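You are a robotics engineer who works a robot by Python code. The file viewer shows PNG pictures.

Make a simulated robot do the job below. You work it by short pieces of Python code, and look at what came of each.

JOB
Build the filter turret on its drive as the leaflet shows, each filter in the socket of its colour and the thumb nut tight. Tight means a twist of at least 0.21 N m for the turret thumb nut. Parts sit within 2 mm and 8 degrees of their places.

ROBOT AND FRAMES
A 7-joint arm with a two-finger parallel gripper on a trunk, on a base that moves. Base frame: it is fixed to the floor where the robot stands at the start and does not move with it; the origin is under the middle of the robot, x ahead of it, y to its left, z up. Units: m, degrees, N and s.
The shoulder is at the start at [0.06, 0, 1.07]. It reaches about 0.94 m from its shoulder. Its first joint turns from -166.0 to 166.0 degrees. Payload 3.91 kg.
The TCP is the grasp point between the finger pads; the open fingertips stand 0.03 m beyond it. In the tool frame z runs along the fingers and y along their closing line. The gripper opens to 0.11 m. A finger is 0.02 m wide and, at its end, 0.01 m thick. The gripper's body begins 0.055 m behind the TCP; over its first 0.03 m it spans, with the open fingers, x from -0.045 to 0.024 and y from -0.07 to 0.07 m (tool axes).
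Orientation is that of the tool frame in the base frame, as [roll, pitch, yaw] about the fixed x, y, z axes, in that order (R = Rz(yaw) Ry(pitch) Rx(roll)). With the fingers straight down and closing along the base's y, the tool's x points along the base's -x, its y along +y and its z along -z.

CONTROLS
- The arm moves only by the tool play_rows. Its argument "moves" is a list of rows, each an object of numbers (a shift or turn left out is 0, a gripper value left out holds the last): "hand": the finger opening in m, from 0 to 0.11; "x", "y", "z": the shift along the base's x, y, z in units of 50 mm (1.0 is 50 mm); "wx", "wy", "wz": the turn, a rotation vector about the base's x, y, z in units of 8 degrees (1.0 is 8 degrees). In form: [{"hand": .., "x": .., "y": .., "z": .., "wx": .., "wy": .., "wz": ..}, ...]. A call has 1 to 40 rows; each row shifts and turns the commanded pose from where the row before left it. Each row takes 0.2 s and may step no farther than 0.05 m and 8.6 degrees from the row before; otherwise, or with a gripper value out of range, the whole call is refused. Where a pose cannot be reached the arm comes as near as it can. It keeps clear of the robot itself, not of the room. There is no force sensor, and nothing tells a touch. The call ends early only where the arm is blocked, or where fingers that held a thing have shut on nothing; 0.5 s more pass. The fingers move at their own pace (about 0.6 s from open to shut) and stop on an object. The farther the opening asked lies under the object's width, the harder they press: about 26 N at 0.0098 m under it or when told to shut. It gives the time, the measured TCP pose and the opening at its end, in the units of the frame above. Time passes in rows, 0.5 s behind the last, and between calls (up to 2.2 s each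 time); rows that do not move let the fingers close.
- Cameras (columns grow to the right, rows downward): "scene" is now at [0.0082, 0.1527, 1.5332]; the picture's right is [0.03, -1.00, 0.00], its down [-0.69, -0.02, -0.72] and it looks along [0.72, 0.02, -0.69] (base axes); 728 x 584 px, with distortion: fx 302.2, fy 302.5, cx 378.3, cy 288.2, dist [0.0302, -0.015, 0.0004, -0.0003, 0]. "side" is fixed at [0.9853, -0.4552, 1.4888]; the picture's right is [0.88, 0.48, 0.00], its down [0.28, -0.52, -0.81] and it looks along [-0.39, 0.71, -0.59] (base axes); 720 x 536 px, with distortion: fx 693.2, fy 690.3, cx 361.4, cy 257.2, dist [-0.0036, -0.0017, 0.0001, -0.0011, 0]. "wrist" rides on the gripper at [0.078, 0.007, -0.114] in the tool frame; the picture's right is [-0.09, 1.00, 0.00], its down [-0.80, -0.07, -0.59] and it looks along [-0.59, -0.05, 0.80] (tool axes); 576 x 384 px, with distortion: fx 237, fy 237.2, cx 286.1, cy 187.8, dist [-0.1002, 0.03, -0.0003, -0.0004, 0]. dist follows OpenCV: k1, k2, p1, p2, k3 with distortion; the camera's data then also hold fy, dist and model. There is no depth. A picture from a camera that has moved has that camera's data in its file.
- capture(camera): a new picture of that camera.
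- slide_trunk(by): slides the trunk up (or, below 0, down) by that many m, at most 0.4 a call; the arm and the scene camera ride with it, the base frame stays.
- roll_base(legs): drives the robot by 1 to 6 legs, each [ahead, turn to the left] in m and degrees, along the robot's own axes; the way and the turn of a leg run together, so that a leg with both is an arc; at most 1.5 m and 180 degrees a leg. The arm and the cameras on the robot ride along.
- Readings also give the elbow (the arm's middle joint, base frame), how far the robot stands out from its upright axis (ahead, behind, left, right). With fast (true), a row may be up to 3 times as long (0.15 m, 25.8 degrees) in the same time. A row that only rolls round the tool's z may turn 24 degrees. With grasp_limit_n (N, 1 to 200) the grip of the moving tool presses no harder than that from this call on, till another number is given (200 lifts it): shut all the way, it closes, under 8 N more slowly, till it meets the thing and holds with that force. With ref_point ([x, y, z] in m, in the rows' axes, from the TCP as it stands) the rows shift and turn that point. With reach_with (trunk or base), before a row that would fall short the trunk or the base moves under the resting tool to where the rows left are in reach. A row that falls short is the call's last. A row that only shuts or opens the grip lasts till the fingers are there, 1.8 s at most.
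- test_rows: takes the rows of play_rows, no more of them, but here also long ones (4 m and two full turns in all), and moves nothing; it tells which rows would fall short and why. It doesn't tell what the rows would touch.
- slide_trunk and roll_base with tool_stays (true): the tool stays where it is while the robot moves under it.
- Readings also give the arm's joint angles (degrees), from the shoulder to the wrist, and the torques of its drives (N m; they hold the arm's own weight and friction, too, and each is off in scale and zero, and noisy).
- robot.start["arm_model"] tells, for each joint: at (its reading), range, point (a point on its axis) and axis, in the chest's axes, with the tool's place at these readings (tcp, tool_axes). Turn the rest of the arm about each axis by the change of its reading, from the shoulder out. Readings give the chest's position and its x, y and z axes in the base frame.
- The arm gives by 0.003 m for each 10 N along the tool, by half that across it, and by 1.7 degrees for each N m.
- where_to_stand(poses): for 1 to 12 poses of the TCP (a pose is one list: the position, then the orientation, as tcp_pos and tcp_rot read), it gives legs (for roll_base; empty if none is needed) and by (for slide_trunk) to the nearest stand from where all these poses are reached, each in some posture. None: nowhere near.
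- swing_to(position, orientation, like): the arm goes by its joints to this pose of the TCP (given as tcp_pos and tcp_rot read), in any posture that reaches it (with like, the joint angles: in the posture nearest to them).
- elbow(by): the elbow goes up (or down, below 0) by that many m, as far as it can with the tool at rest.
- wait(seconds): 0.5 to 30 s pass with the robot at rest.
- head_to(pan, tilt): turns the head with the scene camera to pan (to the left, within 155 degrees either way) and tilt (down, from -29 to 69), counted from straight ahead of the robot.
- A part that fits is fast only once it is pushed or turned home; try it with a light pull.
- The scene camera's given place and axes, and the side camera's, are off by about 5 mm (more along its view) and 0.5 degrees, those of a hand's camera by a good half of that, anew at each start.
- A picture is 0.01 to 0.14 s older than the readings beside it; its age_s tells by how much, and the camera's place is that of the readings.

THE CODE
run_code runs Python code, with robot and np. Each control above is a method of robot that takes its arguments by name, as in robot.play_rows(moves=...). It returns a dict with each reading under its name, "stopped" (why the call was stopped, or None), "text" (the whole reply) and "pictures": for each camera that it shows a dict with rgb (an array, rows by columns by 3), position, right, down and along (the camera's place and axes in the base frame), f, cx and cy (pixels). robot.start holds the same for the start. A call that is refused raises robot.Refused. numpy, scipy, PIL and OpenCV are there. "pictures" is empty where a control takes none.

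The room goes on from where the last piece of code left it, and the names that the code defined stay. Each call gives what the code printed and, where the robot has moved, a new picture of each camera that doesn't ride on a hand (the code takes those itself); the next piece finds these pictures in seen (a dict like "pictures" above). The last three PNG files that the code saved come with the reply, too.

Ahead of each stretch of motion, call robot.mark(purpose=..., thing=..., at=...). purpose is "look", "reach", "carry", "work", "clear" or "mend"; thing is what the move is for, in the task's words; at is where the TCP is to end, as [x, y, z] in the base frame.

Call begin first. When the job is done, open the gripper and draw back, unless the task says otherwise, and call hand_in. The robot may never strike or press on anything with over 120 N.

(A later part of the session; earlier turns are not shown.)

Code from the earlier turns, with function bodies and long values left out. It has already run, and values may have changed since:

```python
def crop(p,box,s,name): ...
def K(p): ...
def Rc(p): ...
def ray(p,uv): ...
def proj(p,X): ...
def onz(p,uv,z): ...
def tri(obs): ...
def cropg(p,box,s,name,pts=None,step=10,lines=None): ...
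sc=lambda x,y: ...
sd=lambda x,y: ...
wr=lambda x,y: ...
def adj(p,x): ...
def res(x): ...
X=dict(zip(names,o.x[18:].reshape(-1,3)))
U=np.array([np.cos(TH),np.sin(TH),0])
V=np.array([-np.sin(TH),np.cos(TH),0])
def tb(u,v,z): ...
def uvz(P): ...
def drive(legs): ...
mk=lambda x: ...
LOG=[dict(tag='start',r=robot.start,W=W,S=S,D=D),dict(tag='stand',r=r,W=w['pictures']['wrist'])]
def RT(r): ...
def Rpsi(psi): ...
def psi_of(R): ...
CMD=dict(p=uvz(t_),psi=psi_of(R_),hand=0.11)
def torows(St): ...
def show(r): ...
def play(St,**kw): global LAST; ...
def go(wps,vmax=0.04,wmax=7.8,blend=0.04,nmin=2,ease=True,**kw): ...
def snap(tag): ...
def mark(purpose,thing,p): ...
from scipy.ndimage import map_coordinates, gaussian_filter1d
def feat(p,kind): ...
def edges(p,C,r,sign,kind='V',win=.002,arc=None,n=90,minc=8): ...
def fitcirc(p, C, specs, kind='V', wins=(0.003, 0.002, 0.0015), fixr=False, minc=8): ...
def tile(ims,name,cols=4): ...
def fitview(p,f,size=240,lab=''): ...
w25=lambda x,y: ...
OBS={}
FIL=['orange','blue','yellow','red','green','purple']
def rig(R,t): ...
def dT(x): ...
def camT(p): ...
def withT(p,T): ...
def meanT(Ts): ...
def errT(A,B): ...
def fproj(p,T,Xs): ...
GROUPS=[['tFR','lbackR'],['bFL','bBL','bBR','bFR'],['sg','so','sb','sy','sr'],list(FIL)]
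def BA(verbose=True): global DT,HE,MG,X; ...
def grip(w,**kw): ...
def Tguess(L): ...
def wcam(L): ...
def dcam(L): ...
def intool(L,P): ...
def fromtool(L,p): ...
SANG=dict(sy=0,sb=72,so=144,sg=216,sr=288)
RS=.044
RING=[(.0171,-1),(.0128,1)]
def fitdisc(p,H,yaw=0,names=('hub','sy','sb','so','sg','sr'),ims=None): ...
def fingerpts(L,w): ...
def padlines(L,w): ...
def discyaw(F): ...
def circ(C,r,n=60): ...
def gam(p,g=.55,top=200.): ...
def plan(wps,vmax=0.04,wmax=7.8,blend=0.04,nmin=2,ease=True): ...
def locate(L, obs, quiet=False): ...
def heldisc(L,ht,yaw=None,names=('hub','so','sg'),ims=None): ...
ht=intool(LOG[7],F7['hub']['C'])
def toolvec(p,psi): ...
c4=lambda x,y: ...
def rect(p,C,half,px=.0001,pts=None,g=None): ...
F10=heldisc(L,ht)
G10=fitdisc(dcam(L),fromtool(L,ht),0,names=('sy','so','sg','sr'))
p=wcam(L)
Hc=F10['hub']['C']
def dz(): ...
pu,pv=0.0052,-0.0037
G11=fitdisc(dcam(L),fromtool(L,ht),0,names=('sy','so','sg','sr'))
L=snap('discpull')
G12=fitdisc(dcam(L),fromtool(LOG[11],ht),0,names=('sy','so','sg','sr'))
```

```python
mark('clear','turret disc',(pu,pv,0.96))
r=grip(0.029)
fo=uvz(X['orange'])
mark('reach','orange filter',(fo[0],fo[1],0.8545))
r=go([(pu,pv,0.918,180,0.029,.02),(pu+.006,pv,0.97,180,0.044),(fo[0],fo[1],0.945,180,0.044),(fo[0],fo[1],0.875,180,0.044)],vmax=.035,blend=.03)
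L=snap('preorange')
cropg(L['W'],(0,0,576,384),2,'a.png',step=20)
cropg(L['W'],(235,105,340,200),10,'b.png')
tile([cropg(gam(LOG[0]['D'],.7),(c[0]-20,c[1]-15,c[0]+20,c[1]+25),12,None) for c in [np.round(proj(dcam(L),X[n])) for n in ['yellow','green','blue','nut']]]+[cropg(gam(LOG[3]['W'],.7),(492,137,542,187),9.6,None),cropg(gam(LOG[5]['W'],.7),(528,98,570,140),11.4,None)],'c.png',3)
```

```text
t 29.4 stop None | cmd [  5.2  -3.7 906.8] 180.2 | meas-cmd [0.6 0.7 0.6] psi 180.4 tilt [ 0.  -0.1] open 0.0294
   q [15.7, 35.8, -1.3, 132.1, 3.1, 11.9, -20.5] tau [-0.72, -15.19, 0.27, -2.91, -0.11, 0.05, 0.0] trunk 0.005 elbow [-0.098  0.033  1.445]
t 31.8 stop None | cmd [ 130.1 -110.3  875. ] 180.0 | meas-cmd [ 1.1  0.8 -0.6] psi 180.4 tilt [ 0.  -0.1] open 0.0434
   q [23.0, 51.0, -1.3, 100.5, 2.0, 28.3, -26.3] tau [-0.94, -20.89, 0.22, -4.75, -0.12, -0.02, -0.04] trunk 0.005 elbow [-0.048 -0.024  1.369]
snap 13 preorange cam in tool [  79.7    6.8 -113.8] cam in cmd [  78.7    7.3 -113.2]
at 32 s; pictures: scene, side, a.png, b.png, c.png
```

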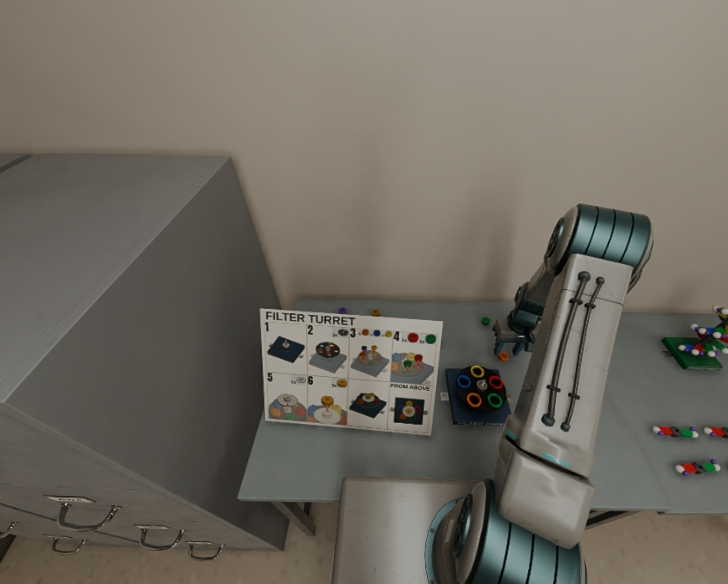

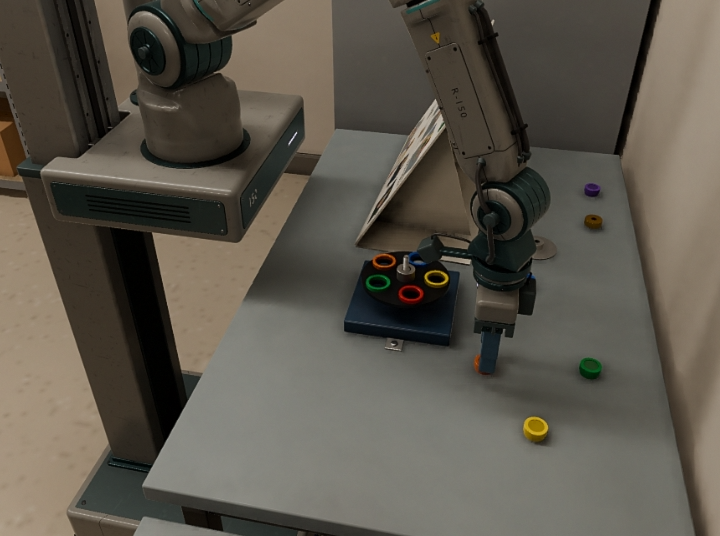

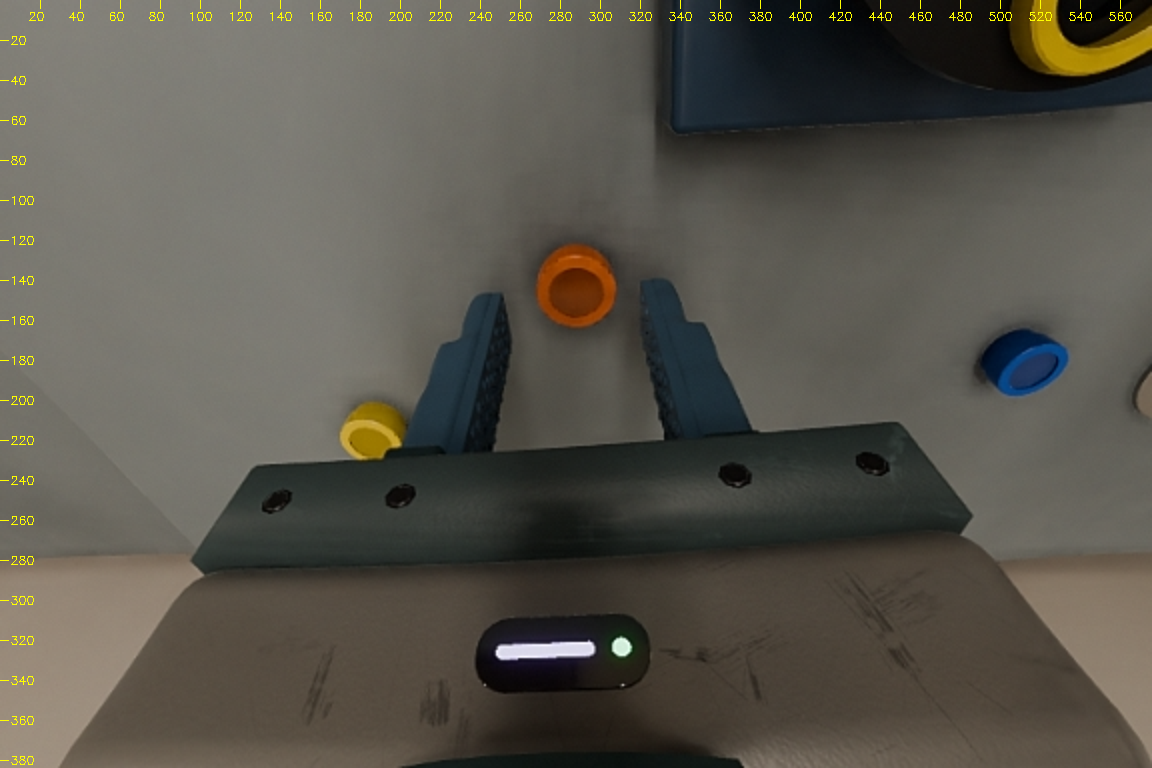

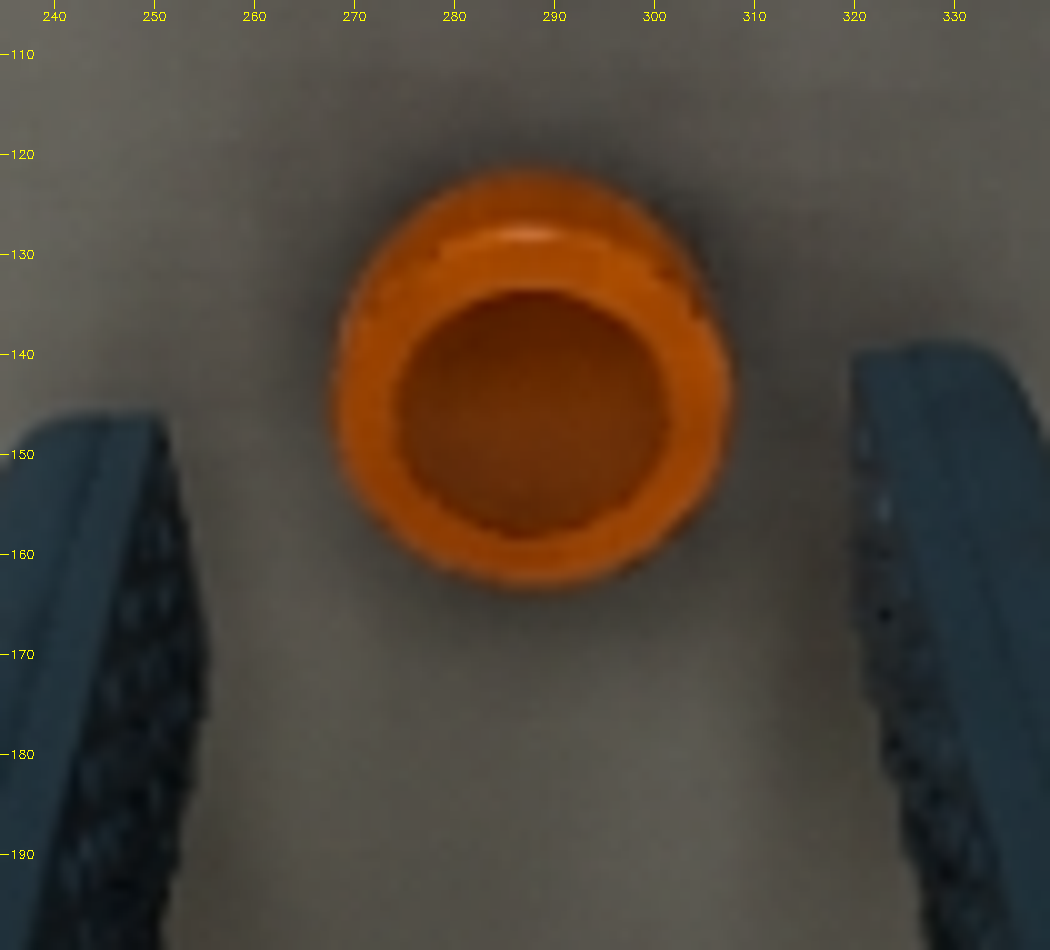

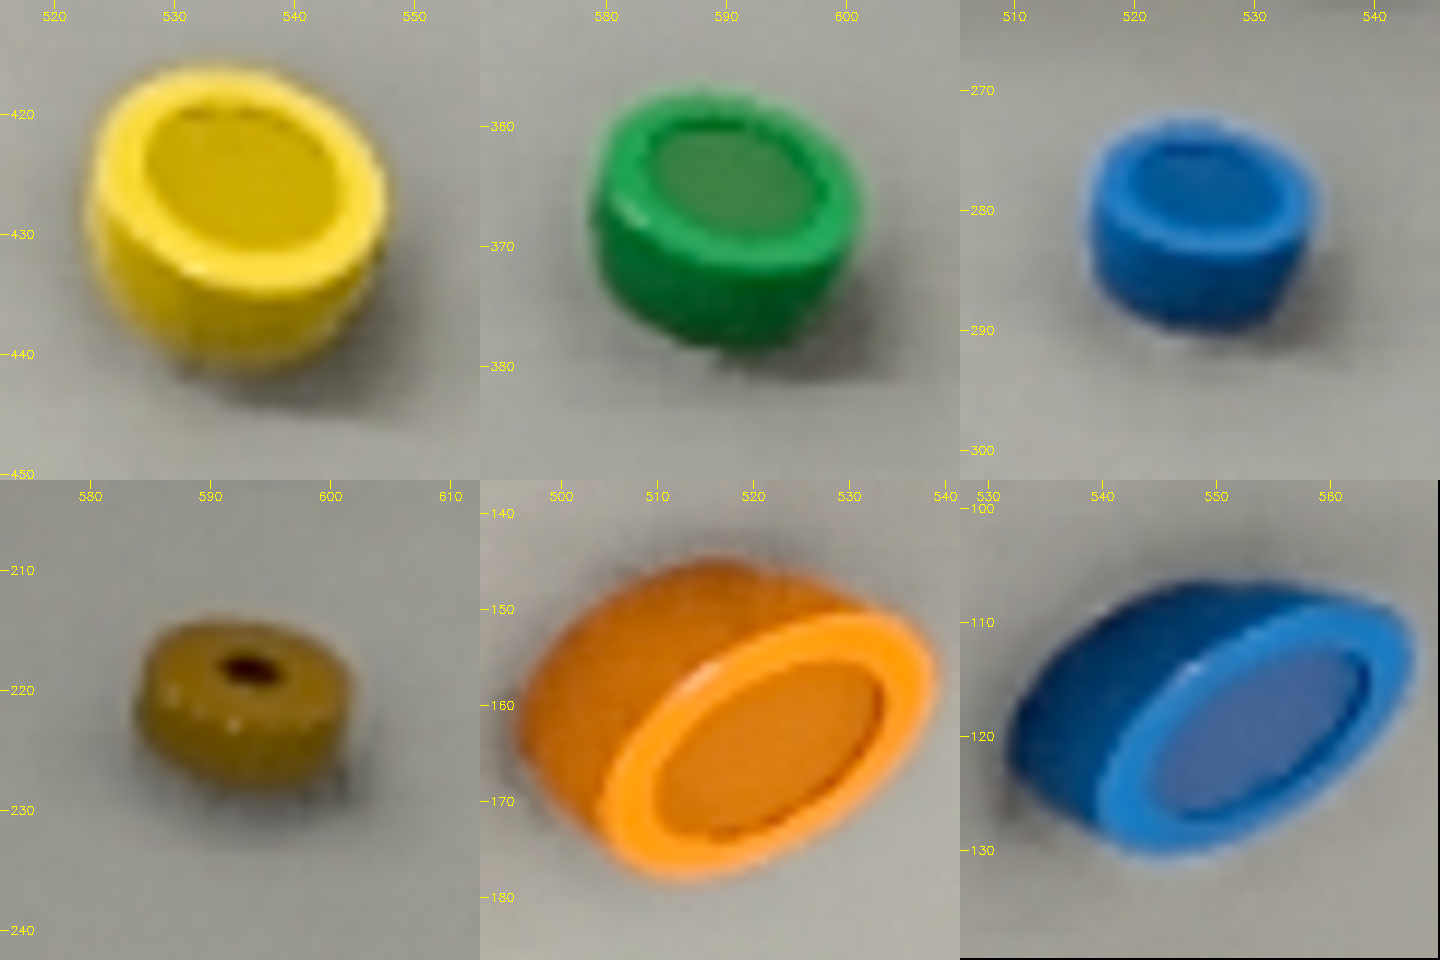

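```python
FSPEC=[(.0142,-1,lambda a:abs(a)>80),(.0099,1)]
def fitfil(p,C,fixr=False): return fitcirc(p,C,FSPEC,kind='C',minc=3,fixr=fixr)
ims=[]
G13=fitdisc(dcam(L),tb(.0057,-.0041,.8879),0,ims=ims);print(discyaw({n:G13[n] for n in ['sy','so','sg','sr']}))
OBS['W',13]={};OBS['D',13]={};OBS['W',12]={};OBS['D',12]={}
for n in ['orange','blue']:
    f=fitfil(wcam(L),X[n]);print(n,uvz(f['C'])*1e3,uvz(X[n])*1e3,f['r'],f['n'],f['rms']);ims.append(fitview(wcam(L),f,200,n));OBS['W',13][n]=(f['uv'],.25)
for (c,i),d in OBS.items():
    for n in FIL:
        if n in d and i in (0,2,3,5):
            p=wcam(LOG[i]) if c=='W' else dcam(LOG[i]);f=fitfil(p,X[n]);print(c,i,n,np.round(f['uv']-d[n][0],2),np.round(f['r']*1e3,1),f['n']);d[n]=(f['uv'],.25)
F12=heldisc(LOG[12],ht,names=('hub','so','sg','sy'))
for n in ['so','sg','sy']:
    X[n+'S']=F12[n]['C'].copy();OBS['W',12][n+'S']=(F12[n]['uv'],.25);OBS['D',12][n+'S']=(G12[n]['uv'],.2)
X['hubS']=F12['hub']['C'].copy();OBS['W',12]['hubS']=(F12['hub']['uv'],.25);OBS['D',13]['hubS']=(G13['hub']['uv'],.3)
OBS['W',12]['shaft']=(np.array([287.1,187.9]),.3)
GROUPS.append(['soS','sgS','syS'])
BA()
tile(ims,'a.png',4)
def approach(L,P,depth):
    t=uvz(Tguess(L)[:3,3]);off=t-L['cmd']['p'];g=uvz(P)-off*[.7,.7,.8];g[2]+=.03-depth;print('off',off*1e3,'goal',g*1e3);return g
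g=approach(L,X['orange'],.0076)
```

```text
hub [  6.   -4.2 887.9] d [ 0.25 -0.06] [13.3] 84 0.23 [405.48 268.65]
   sy [ 49.9  -3.2 878.6] d [0.16 0.87] [17.1 12.8] 176 0.24 [435.87 277.17]
   sb [ 19.5  38.1 878.6] d [0.24 0.37] [17.1 12.8] 66 0.32 [418.6  257.94]
   so [-30.   22.2 878.6] d [-0.07  0.49] [17.1 12.8] 177 0.26 [383.73 260.19]
   sg [-29.6 -29.7 878.6] d [0.26 0.24] [17.1 12.8] 178 0.25 [377.57 281.51]
   sr [ 19.5 -45.5 878.6] d [0.19 0.4 ] [17.1 12.8] 180 0.29 [410.47 292.78]
(np.float64(0.2810502546630294), np.float64(1.0021170960098307), array([ 5.792 , -3.5631]))
orange [ 130.4099 -108.7047  832.7715] [ 130.1302 -110.3108  832.7715] [0.0138 0.0097] 139 0.16497483067324312
blue [181.379   84.0786 832.7271] [181.1867  81.2497 832.7271] [0.0136 0.0097] 139 0.13576271135572007
D 0 orange [ 0.1  -0.11] [13.8  9.2] 139
D 0 blue [ 0.09 -0.27] [13.7  8.6] 124
D 0 yellow [ 0.09 -0.42] [13.7  9.3] 139
D 0 red [ 0.22 -0.55] [13.5  8.1] 105
D 0 green [ 0.09 -0.24] [13.5  8.8] 139
D 0 purple [ 0.09 -0.6 ] [13.4  7.7] 100
W 2 orange [-0.05  0.09] [13.9  9. ] 136
W 2 red [0.32 0.19] [13.6  9.1] 134
W 3 orange [0.44 0.26] [13.6  9.6] 139
W 5 orange [0.13 0.18] [13.8  9.1] 137
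W 5 blue [0.43 0.09] [13.6  9.3] 137
   hub [  6.4  -3.5 888.1] d [-0.01  0.01] [13.05] 58 0.24 [286.56 166.99]
   so [-29.4  22.4 878.8] d [-0.24  0.02] [17.1 12.8] 176 0.2 [325.83 101.64]
   sg [-29.4 -29.4 878.8] d [-0.24 -0.07] [17.1 12.8] 170 0.26 [236.48 110.05]
   sy [ 50.2  -3.8 878.8] d [-0.18 -0.19] [17.1 12.8] 138 0.3 [291.39 209.21]
cost 47.5 HE [  77.8289    6.323  -110.0914] corr [-1.0184  0.0031  3.3977 -0.3127  0.0726  0.2538] +- [0.2618 0.2949 1.0075 0.0865 0.0799 0.0687] 
 D [ 1.8829  5.0303  3.0706  0.1394  0.0727 -0.0207] pad [-0.3559  0.7099]
{('W', 0): 0.74, ('D', 0): 0.5, ('W', 1): 0.39, ('W', 2): 0.3, ('W', 3): 0.18, ('W', 5): 0.36, ('D', 5): 0.29, ('W', 6): 0.33, ('W', 9): 0.33, ('D', 9): 0.23, ('W', 13): 0.26, ('D', 13): 0.32, ('W', 12): 0.2, ('D', 12): 0.3, 'pad': 0.59, 'pri': 0.97, ('T', 0): 0.53, ('T', 1): 0.66, ('T', 2): 0.67, ('T', 3): 0.59, ('T', 5): 0.59, ('T', 6): 0.69, ('T', 9): 0.46, ('T', 12): 0.69, ('T', 13): 0.73, 'g': 0.17, 'weak': 0.03}
0 start true-read [ 0.17  1.06 -0.42 -0.06  0.08  0.12] true-cam [ 0.46  2.34  0.42  0.03 -0.04  0.01] true-cmd 
1 stand true-read [-0.22  0.76  0.01  0.05 -0.07  0.01] true-cam [ 0.65  0.34  0.67  0.14  0.02 -0.01] true-cmd 
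2 shaft true-read [-0.16  0.41 -0.06 -0.08 -0.07 -0.06] true-cam [-0.54 -1.11  0.07 -0.03  0.08  0.07] true-cmd [ 0.3  0.8 -2.4]
3 predisc true-read [ 0.01  0.39 -0.38  0.02  0.06  0.06] true-cam [ 0.87 -0.19  0.61 -0.07 -0.06 -0.03] true-cmd [ 1.5  2.1 -0.8]
5 dropped true-read [ 0.43 -0.13 -0.07 -0.04  0.03  0.12] true-cam [-0.19  0.7  -0.51  0.08 -0.01 -0.1 ] true-cmd [ 0.4 -0.2 -0.1]
6 predisc2 true-read [-0.18 -0.43  0.47  0.07  0.01 -0.02] true-cam [-0.52  1.33  0.11 -0.06  0.    0.02] true-cmd [-0.2 -1.8 -0. ]
9 dischover true-read [ 0.03  0.15 -0.8   0.05 -0.    0.04] true-cam [-0.35 -0.48  0.22 -0.01 -0.01  0.03] true-cmd [0.1 0.  0.4]
12 discpull true-read [-0.95  0.29  0.3   0.09 -0.02 -0.06] true-cam [ 0.36 -0.94 -0.16 -0.07 -0.    0.06] true-cmd [-0.  -0.3 -1.2]
13 preorange true-read [ 0.55 -1.24  0.29 -0.06 -0.05 -0.06] true-cam [ 0.12 -0.4  -0.79  0.02  0.04 -0.03] true-cmd [ 1.2 -0.5 -0.3]
bBL [ 78.7  70.3 840. ] [0.77 0.66 1.24]
bBR [ 78.9 -77.1 840.1] [0.81 0.53 1.24]
bFL [-68.6  70.1 840. ] [0.7  0.7  1.25]
bFR [-68.8 -77.3 840.1] [0.62 0.46 1.24]
blue [180.3  81.9 834.2] [0.79 0.69 1.18]
flange [  5.   -3.8 868.7] [0.57 0.3  1.14]
green [265.7 -90.1 834.2] [0.97 0.86 1.19]
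hub [ -46.  -217.3  839.5] [0.59 0.38 1.13]
hub5 [ -43.8 -198.1  839.5] [0.59 0.38 1.13]
hubS [  5.5  -3.9 889.1] [0.63 0.36 1.16]
lTR [  52.9  120.3 1084.2] [0.82 0.95 1.42]
lbackR [ 94.4 119.3 819.3] [0.89 0.91 1.55]
nut [292.6 277.1 834.1] [1.33 1.81 1.7 ]
orange [ 129.5 -109.8  834.2] [0.73 0.34 1.16]
purple [297.5 389.5 834.2] [1.2  1.67 1.19]
red [179.7 293.2 834.2] [0.92 1.07 1.19]
ret [197.1 189.3 832.2] [1.   1.06 1.55]
sb [  -5.7 -200.3  830. ] [0.62 0.37 1.14]
sb5 [  -6.6 -175.3  830.1] [0.62 0.37 1.14]
sg [ -88.7 -207.1  830.1] [0.56 0.39 1.14]
sg5 [ -87.7 -194.3  830.1] [0.56 0.4  1.14]
sg9 [-30.8 -30.3 928.5] [0.57 0.38 1.11]
sgS [-30.3 -29.8 879.9] [0.56 0.33 1.12]
shaft [  5.   -3.8 911.7] [0.58 0.3  1.1 ]
so [ -49.6 -173.5  830.1] [0.57 0.33 1.14]
so5 [ -54.  -155.4  830.1] [0.56 0.34 1.14]
so9 [-30.9  21.4 928.7] [0.56 0.45 1.15]
soS [-30.3  22.  879.9] [0.57 0.39 1.13]
sr [ -68.9 -254.7  830.1] [0.61 0.45 1.14]
sr5 [ -61.  -238.4  830.1] [0.62 0.45 1.14]
sy [ -17.5 -250.5  830. ] [0.64 0.42 1.14]
sy5 [ -10.8 -226.8  830.1] [0.65 0.41 1.13]
sy9 [ 48.7  -4.3 928.2] [0.65 0.42 1.1 ]
syS [ 49.4  -4.1 879.9] [0.66 0.39 1.11]
tFR [-234.1 -369.2  819.2] [1.2  1.01 1.56]
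yellow [ 195.3 -208.4  834.2] [0.93 0.74 1.19]
off [ 1.2211 -0.5236 -0.3069] goal [ 128.6858 -109.396   856.8732]
at 32 s; pictures: a.png
```

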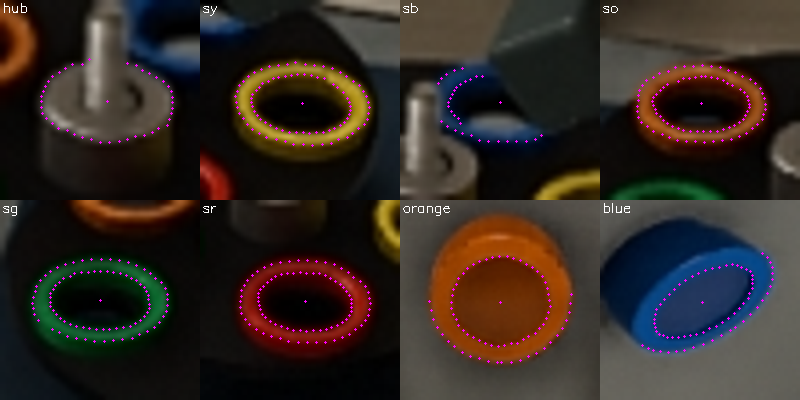

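```python
ims=[]
for i,w in [(0,.11),(2,.0718),(3,.0396),(6,.0382)]:
    Li=LOG[i];p=dcam(Li);F=feat(p,'RB') if i in (0,2) else feat(p,'Y')
    zs=np.linspace(.026,.034,81);out=[]
    for x in (-.006,-.003,0,.003,.006):
        uv=proj(p,np.array([fromtool(Li,[x,w/2+.0004,z]) for z in zs]));f=map_coordinates(feat(p,'Y'),[uv[:,1],uv[:,0]],order=3)
        out.append(zs[np.abs(gaussian_filter1d(f,5,order=1)).argmax()])
    print(i,np.round(np.array(out)*1e3,1))
    uv=proj(p,np.array([fromtool(Li,[x,w/2+.0004,.03]) for x in np.linspace(-.0096,.0096,7)]));c=np.round(uv.mean(0))
    ims.append(cropg(gam(p,.7),(c[0]-18,c[1]-18,c[0]+18,c[1]+12),15,None,pts=uv))
tile(ims,'a.png',2)
```

```text
0 [30.6 30.2 30.  27.2 30.6]
2 [30.  30.2 30.7 30.2 30.6]
3 [33.1 32.1 28.1 30.4 30. ]
6 [29.1 28.8 29.  29.4 31.5]
at 32 s; pictures: a.png
```

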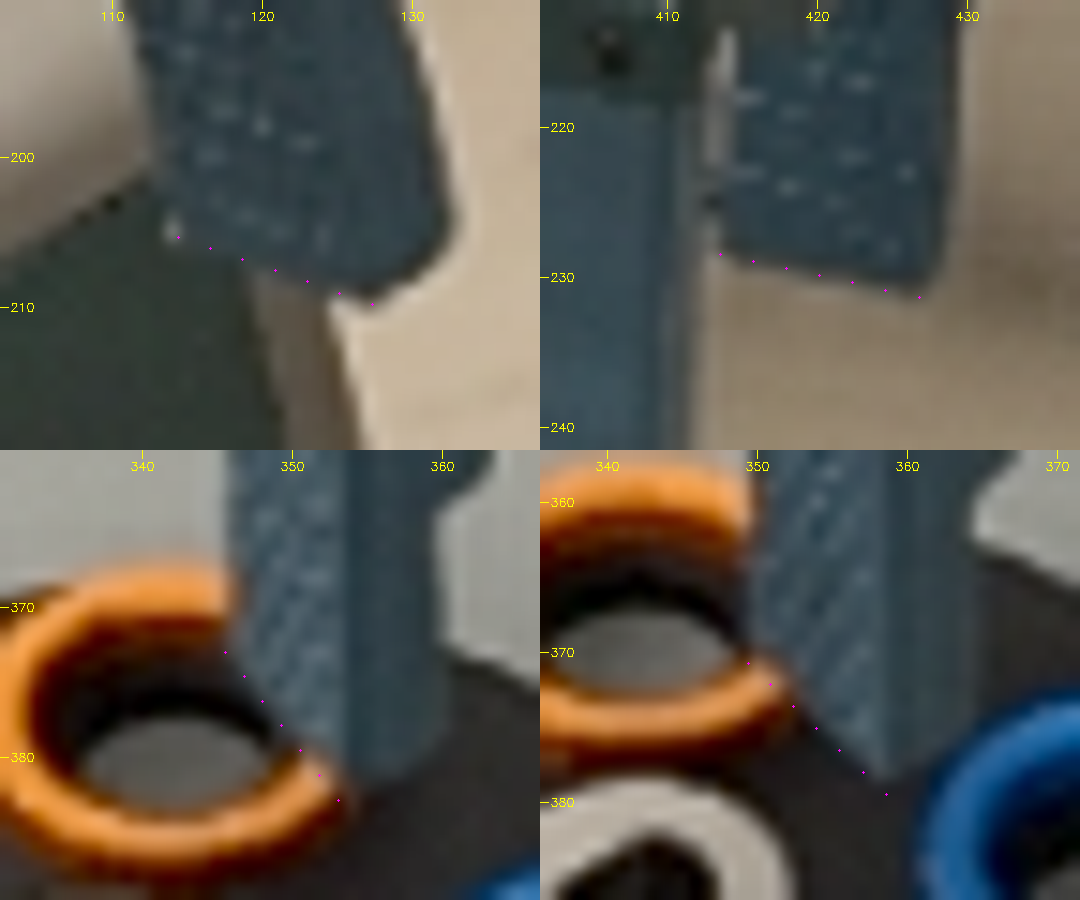

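```python
g=approach(L,X['orange'],.0079)
mark('reach','orange filter',g)
r=go([(g[0],g[1],0.868,180,0.044),(*g,180,0.044)],vmax=.01,blend=.004)
r=grip(0.0)
L=snap('orangegrip')
def heldfil(L,z=None,zt=None):
    C=fromtool(L,[0,0,zt or .022])
    if z is not None: C[2]=z
    f=fitfil(wcam(L),C);ft=intool(L,f['C']);print('held in tool',ft*1e3,'r',f['r']*1e3,f['n'],'uv',f['uv'],'world',uvz(f['C'])*1e3);return ft,f
ft,f=heldfil(L,z=X['orange'][2])
tile([cropg(L['W'],(235,115,340,215),7,None,pts=f['E']),cropg(gam(L['D']),(455,330,515,390),11.6,None)],'a.png',2)
```

```text
off [ 1.2211 -0.5236 -0.3069] goal [ 128.6858 -109.396   856.5732]
t 32.9 stop None | cmd [ 128.7 -109.4  856.6] 180.0 | meas-cmd [ 0.9 -0.   0.1] psi 180.4 tilt [ 0.  -0.1] open 0.0434
   q [23.0, 53.0, -1.2, 100.4, 2.0, 26.4, -26.3] tau [-1.22, -20.94, 0.2, -4.79, -0.16, 0.0, 0.03] trunk 0.005 elbow [-0.042 -0.025  1.357]
t 33.5 stop None | cmd [ 128.7 -109.4  856.6] 180.0 | meas-cmd [1.  0.1 0.1] psi 179.9 tilt [ 0.1 -0.2] open 0.0265
   q [23.0, 53.1, -1.3, 100.4, 2.2, 26.4, -26.1] tau [-0.45, -20.5, 0.12, -4.66, -0.16, 0.07, -0.02] trunk 0.005 elbow [-0.042 -0.025  1.357]
snap 14 orangegrip cam in tool [  79.5    7.3 -113.2] cam in cmd [  78.7    7.9 -113.1]
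held in tool [-0.3291  0.0682 22.6771] r [13.6186  9.6242] 137 uv [286.4593 161.8874] world [ 130.2358 -109.4348  834.2277]
at 34 s; pictures: scene, side, a.png
```

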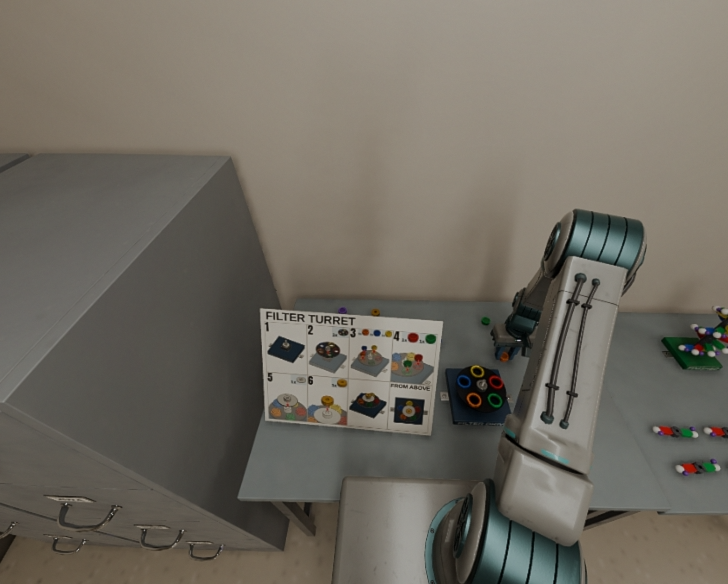

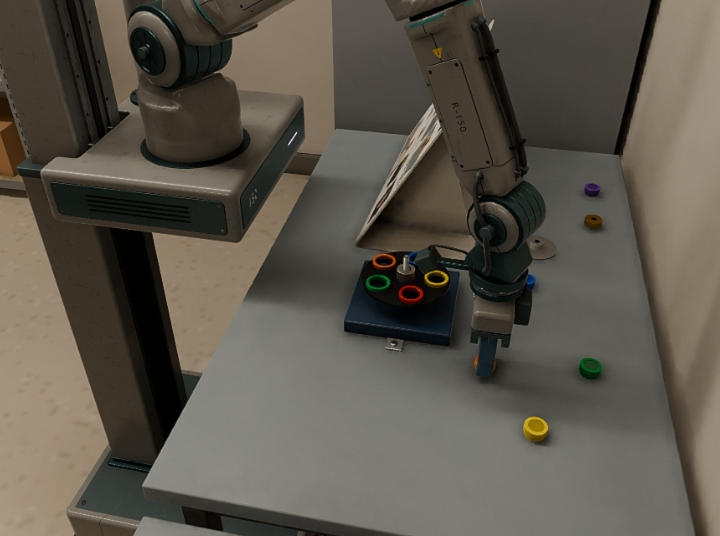

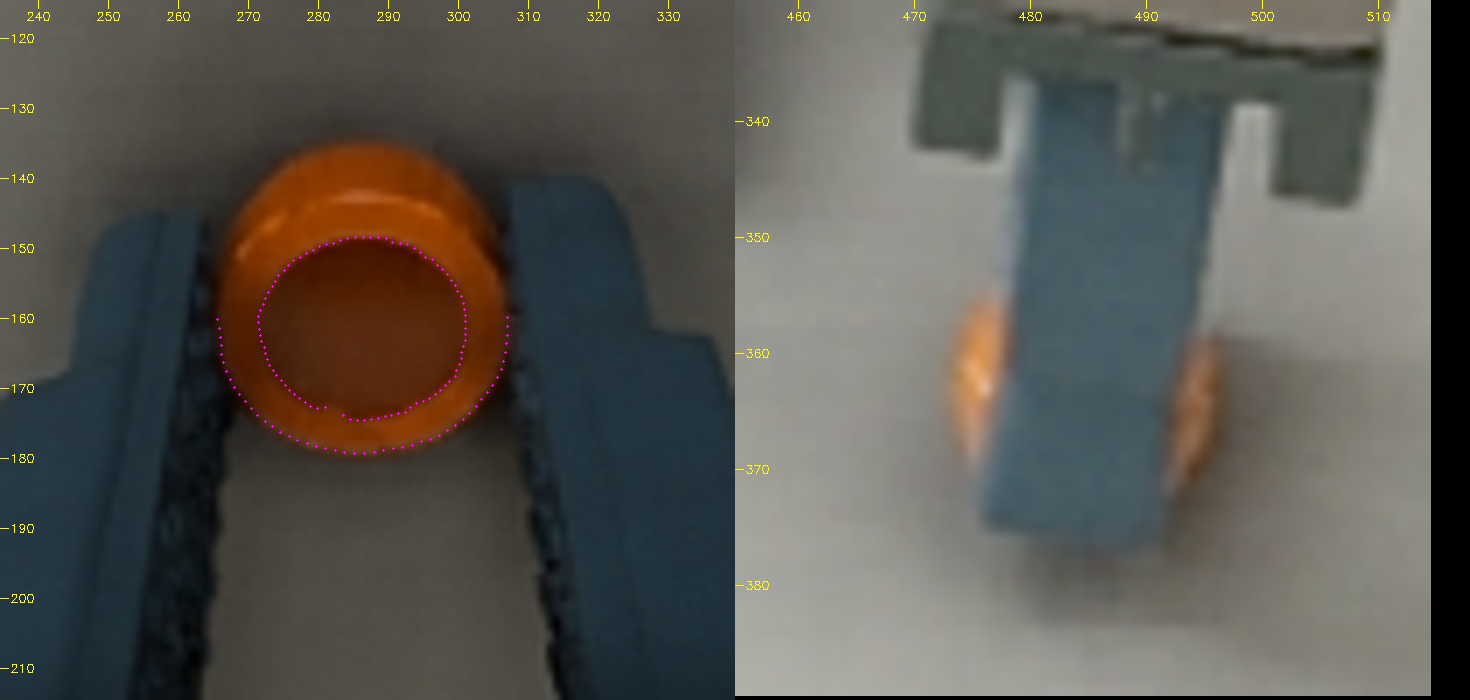

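```python
def socket(n):
    c=(X['hubS']+(X['soS']+X['sgS'])/2+.0356*U+X['syS']-.044*U)/3;a=np.radians(SANG[n]+.1);P=c+RS*(np.cos(a)*U+np.sin(a)*V);P[2]=X['soS'][2];return P
so=uvz(socket('so'));print(so)
tg=so-toolvec([ft[0],ft[1],0],180);tg[2]=so[2]+ft[2]+.0143+.004
mark('carry','orange filter',(tg[0],tg[1],0.9115))
r=go([(g[0],g[1],g[2]+.02,180,0)],vmax=.01)
L=snap('orangelift');ft2,f2=heldfil(L,zt=ft[2])
assert np.linalg.norm(f2['uv']-f['uv'])<.6
r=go([(g[0]-.01,g[1]+.008,0.97,180,0),(tg[0],tg[1],0.975,180,0),(*tg,180,0,.016)],vmax=.026,blend=.035)
L=snap('orangehover');ft2,f2=heldfil(L,zt=ft[2])
cropg(L['W'],(170,60,410,240),5,'a.png',pts=f2['E'])
cropg(gam(L['D'],.7),(340,210,470,320),8,'b.png')
```

```text
[-0.0302  0.0218  0.8799]
t 34.6 stop None | cmd [ 128.7 -109.4  876.6] 180.0 | meas-cmd [-0.5 -2.1 -0.1] psi 179.9 tilt [ 0.1 -0.2] open 0.0265
   q [23.1, 50.6, -1.3, 101.2, 2.0, 28.0, -26.2] tau [-1.0, -20.38, 0.19, -5.22, -0.1, 0.15, 0.01] trunk 0.005 elbow [-0.051 -0.025  1.371]
snap 15 orangelift cam in tool [  78.1    8.9 -112. ] cam in cmd [  78.8    7.3 -111.7]
held in tool [-0.3374  0.0405 22.6775] r [13.5514  9.6447] 139 uv [286.4179 161.9018] world [ 129.3259 -110.8551  853.3831]
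t 38.1 stop None | cmd [-30.6  21.8 920.9] 180.0 | meas-cmd [ 0.4 -0.4  0.3] psi 179.9 tilt [ 0.1 -0.2] open 0.0265
   q [13.6, 31.1, -1.0, 139.8, 2.5, 9.0, -17.4] tau [-0.99, -14.21, 0.54, -2.64, -0.08, 0.03, 0.05] trunk 0.005 elbow [-0.119  0.048  1.466]
snap 16 orangehover cam in tool [  78.7    7.4 -113.2] cam in cmd [  78.4    7.6 -113.3]
held in tool [-0.4034  0.0888 22.6775] r [13.6701  9.698 ] 138 uv [286.5013 161.9833] world [-29.1199  21.2559 898.719 ]
at 38 s; pictures: scene, side, a.png, b.png
```

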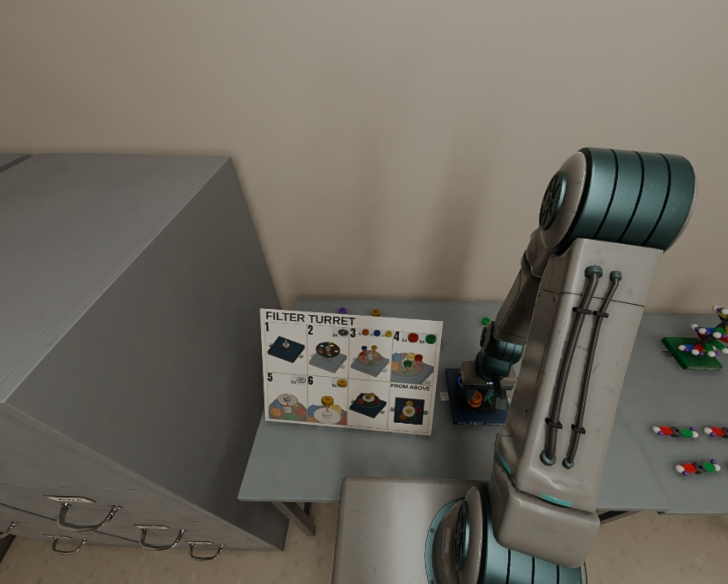

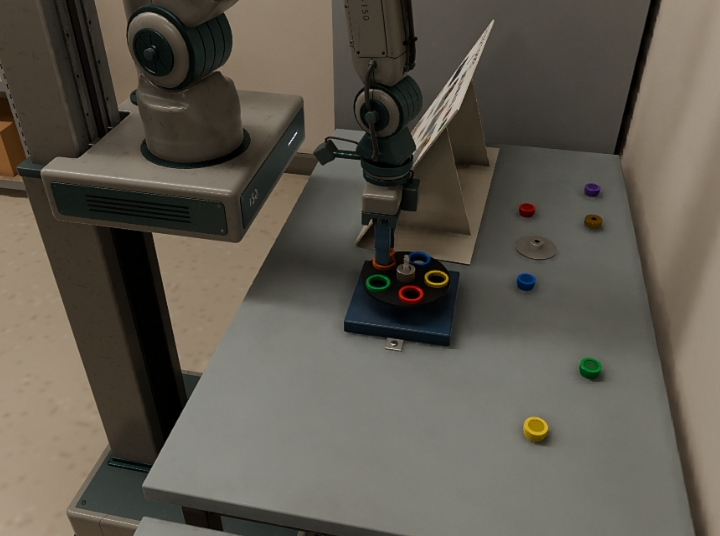

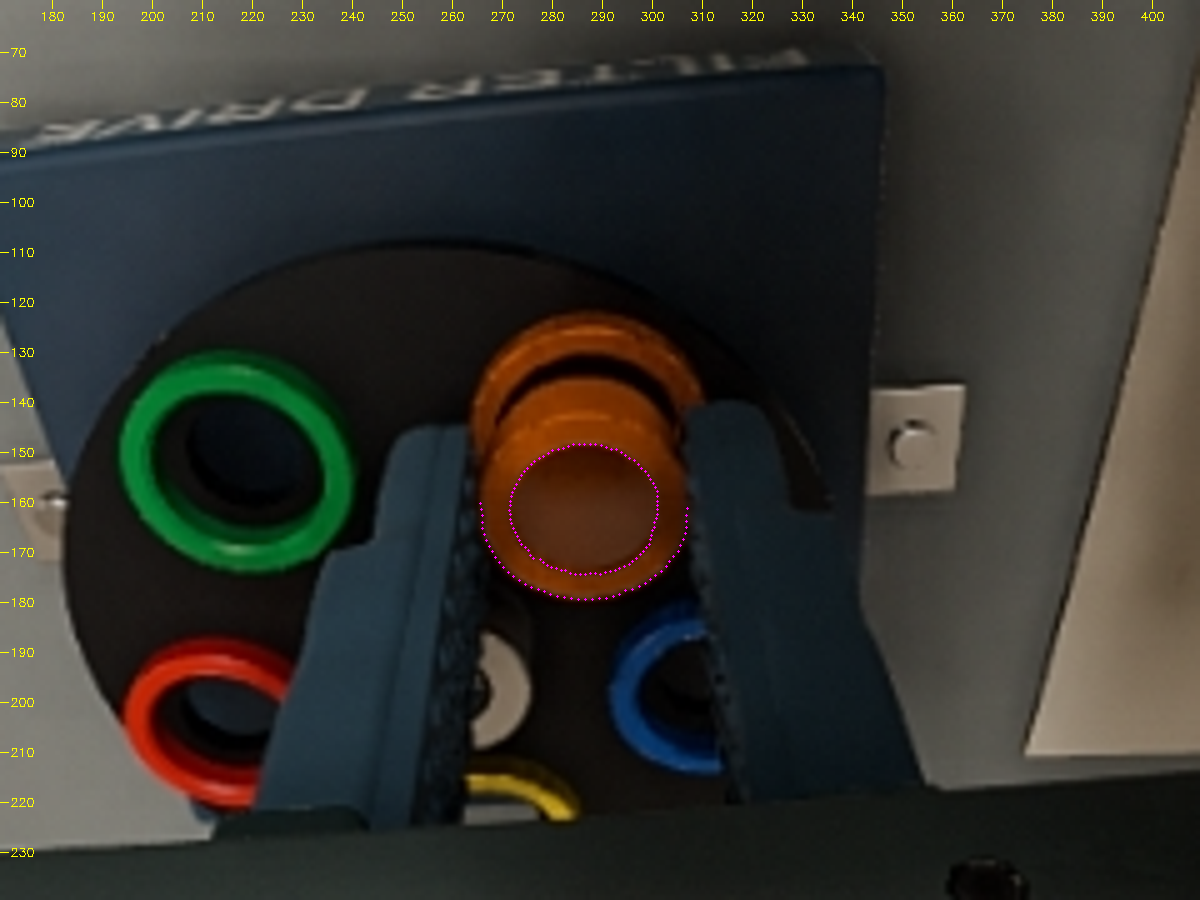

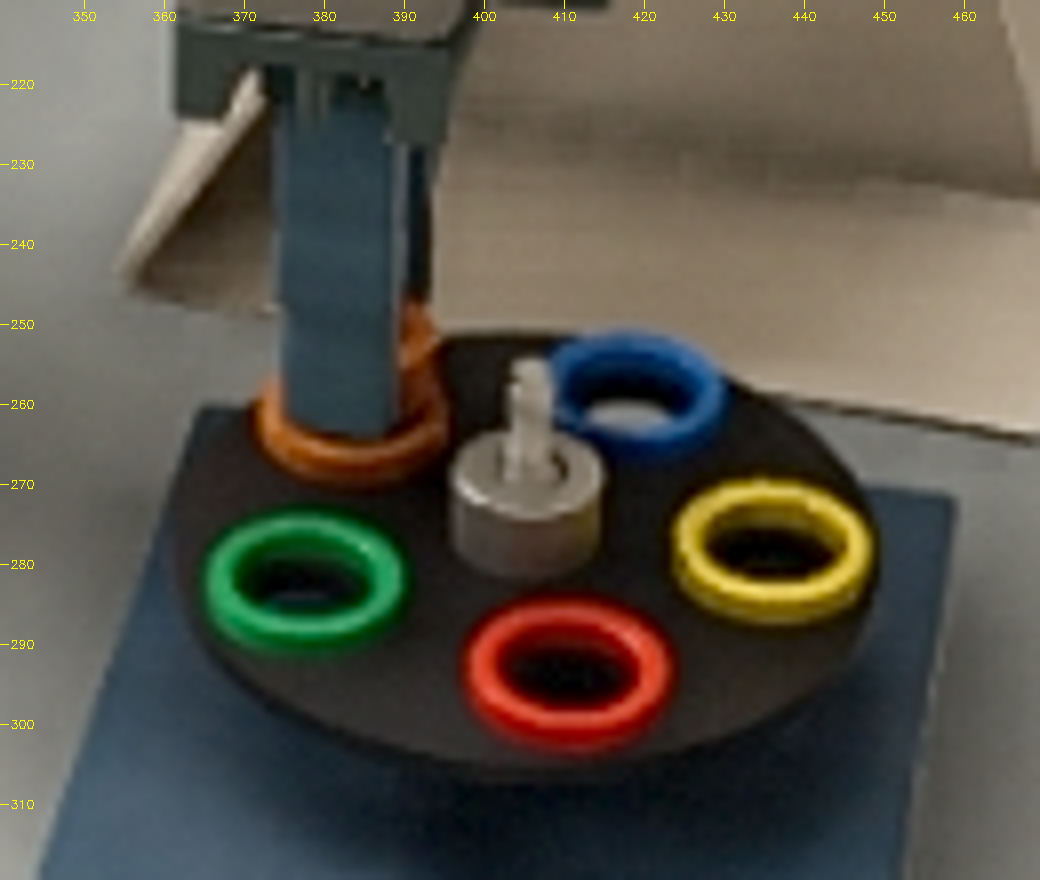

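```python
G=fitdisc(dcam(L),X['hubS'],0,names=('sy','sb','sg','sr'));dy=discyaw(G);print(dy)
DISC=dict(c=tb(dy[2][0]/1e3,dy[2][1]/1e3,X['hubS'][2]-.0093),yaw=dy[0])
def socket(n):
    a=np.radians(SANG[n]+DISC['yaw']);return DISC['c']+RS*(np.cos(a)*U+np.sin(a)*V)
NEAR=[(.0171,-1,lambda a:abs(a)<80),(.0128,1,lambda a:abs(a)<70)]
def hoverfix(L,n,ft,others=(),name='a.png'):
    p=wcam(L);obs=[];ims=[]
    for k in others:
        f=fitcirc(p,socket(k),RING,fixr=True);obs.append((socket(k),f['uv'],.25 if f['n']>140 else .5));ims.append(fitview(p,f,300,k));print(k,np.round((uvz(f['C'])-uvz(socket(k)))*1e3,2),f['n'])
    f=fitcirc(p,socket(n),NEAR,fixr=True,wins=(.002,.0015));obs.append((socket(n),f['uv'],.5));ims.append(fitview(p,f,300,n));print(n,np.round((uvz(f['C'])-uvz(socket(n)))*1e3,2),f['n'])
    locate(L,obs)
    e=uvz(socket(n))-uvz(fromtool(L,ft+[0,0,.0143]));print('socket - filter bottom',e*1e3)
    p=wcam(L);ims.append(cropg(p,(250,110,325,185),4,None,pts=proj(p,np.r_[circ(socket(n),.0128,40),circ(socket(n),.0171,40)]),step=0))
    tile(ims,name,4);return e
e=hoverfix(L,'so',ft2,('sg','sr'))
```

```text
sy [ 49.5  -3.2 879.8] d [-0.02  0.75] [17.1 12.8] 179 0.23 [436.06 277.21]
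   sb [ 18.3  37.5 879.8] d [-0.82 -0.43] [17.1 12.8] 101 0.35 [418.13 258.12]
   sg [-30.1 -29.6 879.8] d [-0.06  0.17] [17.1 12.8] 178 0.25 [377.56 281.49]
   sr [ 19.  -45.3 879.8] d [-0.13  0.47] [17.1 12.8] 179 0.29 [410.52 292.75]
(np.float64(0.42036340338612366), np.float64(0.994792929510274), array([ 5.2661, -3.7823]))
sg [0.61 0.21 0.  ] 173
sr [0.66 0.12 0.  ] 110
so [0.41 0.24 0.  ] 60
located: true-cmd [ 0.54 -0.72  0.38] true-read [ 0.1  -0.33  0.08] psi 179.92 rms 0.21
socket - filter bottom [-0.9602  0.8541 -4.5493]
at 38 s; pictures: a.png
```

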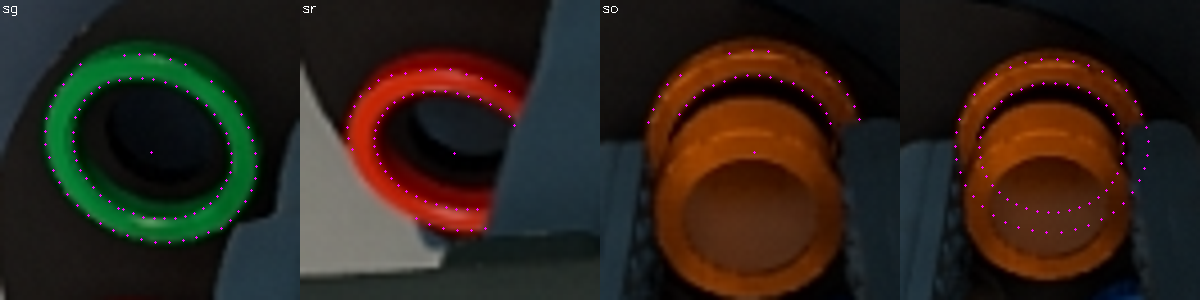

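```python
def insert(e,thing,depth=.0051,press=.004,k=.9):
    p=CMD['p'].copy();psi=CMD['psi'];q=p+e*[k,k,1];zs=q[2]-depth
    mark('work',thing,(q[0],q[1],zs))
    go([(q[0],q[1],q[2]+.002,psi,0,.0016),(q[0],q[1],zs,psi,0,.0028)],blend=.0005,ease=False)
    if dz()>.003: print('NOT IN');return None
    go([(q[0],q[1],zs-press,psi,0)],vmax=.003,ease=False)
    return zs
zs=insert(e,'orange filter')
L=snap('orangepress');heldfil(L,zt=ft[2])
def sockpx(L,ks):
    p=wcam(L);obs=[]
    for k in ks:
        f=fitcirc(p,socket(k),RING,fixr=True);obs.append((socket(k),f['uv'],.25));print(k,f['uv'])
    locate(L,obs)
sockpx(L,['sg','sr']);print('top',uvz(fromtool(L,ft2))*1e3)
ims=[cropg(L['W'],(185,100,345,230),4.5,None)]
if zs and abs(dz()-.0044)<.0015:
    zt=uvz(LAST['tcp_pos'])[2]
    go([(*CMD['p'][:2],zt+.0011,180,0)],vmax=.003,ease=False)
    L=snap('orangepull');heldfil(L,zt=ft[2]);sockpx(L,['sg','sr']);ims.append(cropg(L['W'],(185,100,345,230),4.5,None))
tile(ims,'a.png',2)
```

```text
t 39.5 stop None | cmd [-31.4  22.5 911.3] 180.0 | meas-cmd [ 0.7 -0.4  0.9] psi 179.9 tilt [ 0.2 -0.2] open 0.0265
   q [13.6, 32.8, -0.8, 139.8, 2.6, 7.2, -17.3] tau [-1.35, -12.82, 0.09, -2.64, -0.09, 0.02, 0.08] trunk 0.005 elbow [-0.112  0.048  1.461]
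t 40.2 stop None | cmd [-31.4  22.5 907.3] 180.0 | meas-cmd [ 0.5 -0.4  3.7] psi 179.9 tilt [ 0.2 -0.4] open 0.0265
   q [13.4, 33.1, -1.0, 139.8, 2.6, 6.8, -17.2] tau [-1.39, -10.17, 0.31, -2.37, -0.1, 0.06, 0.02] trunk 0.005 elbow [-0.108  0.046  1.459]
snap 17 orangepress cam in tool [  80.5    8.1 -112.5] cam in cmd [  80.4    8.6 -115.9]
held in tool [-0.477   0.114  22.6786] r [13.7839  9.8308] 134 uv [286.5503 162.0772] world [-30.5928  22.4708 888.2613]
sg [212.0219 161.6495]
sr [208.9674 215.8244]
located: true-cmd [ 0.73 -0.09  3.41] true-read [ 0.23  0.3  -0.33] psi 179.95 rms 2.79
top [-30.2185  22.3905 887.9918]
t 40.9 stop None | cmd [-31.4  22.5 912.1] 180.0 | meas-cmd [ 1.8 -0.6  1.3] psi 180.0 tilt [-0.  -0.2] open 0.0265
   q [13.5, 32.7, -0.8, 139.7, 2.5, 7.4, -17.2] tau [-0.72, -13.41, 0.79, -2.31, -0.13, 0.07, -0.05] trunk 0.005 elbow [-0.116  0.048  1.46 ]
snap 18 orangepull cam in tool [  80.4    9.3 -110.6] cam in cmd [  78.6    9.1 -111.9]
held in tool [-0.4733  0.1354 22.677 ] r [13.8162  9.8092] 130 uv [286.5827 162.0708] world [-29.3503  22.7311 889.7225]
sg [212.2209 160.9939]
sr [209.5988 214.2128]
located: true-cmd [ 1.03 -0.14 -0.16] true-read [-0.77  0.44 -1.46] psi 180.02 rms 1.25
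at 41 s; pictures: scene, side, a.png
```

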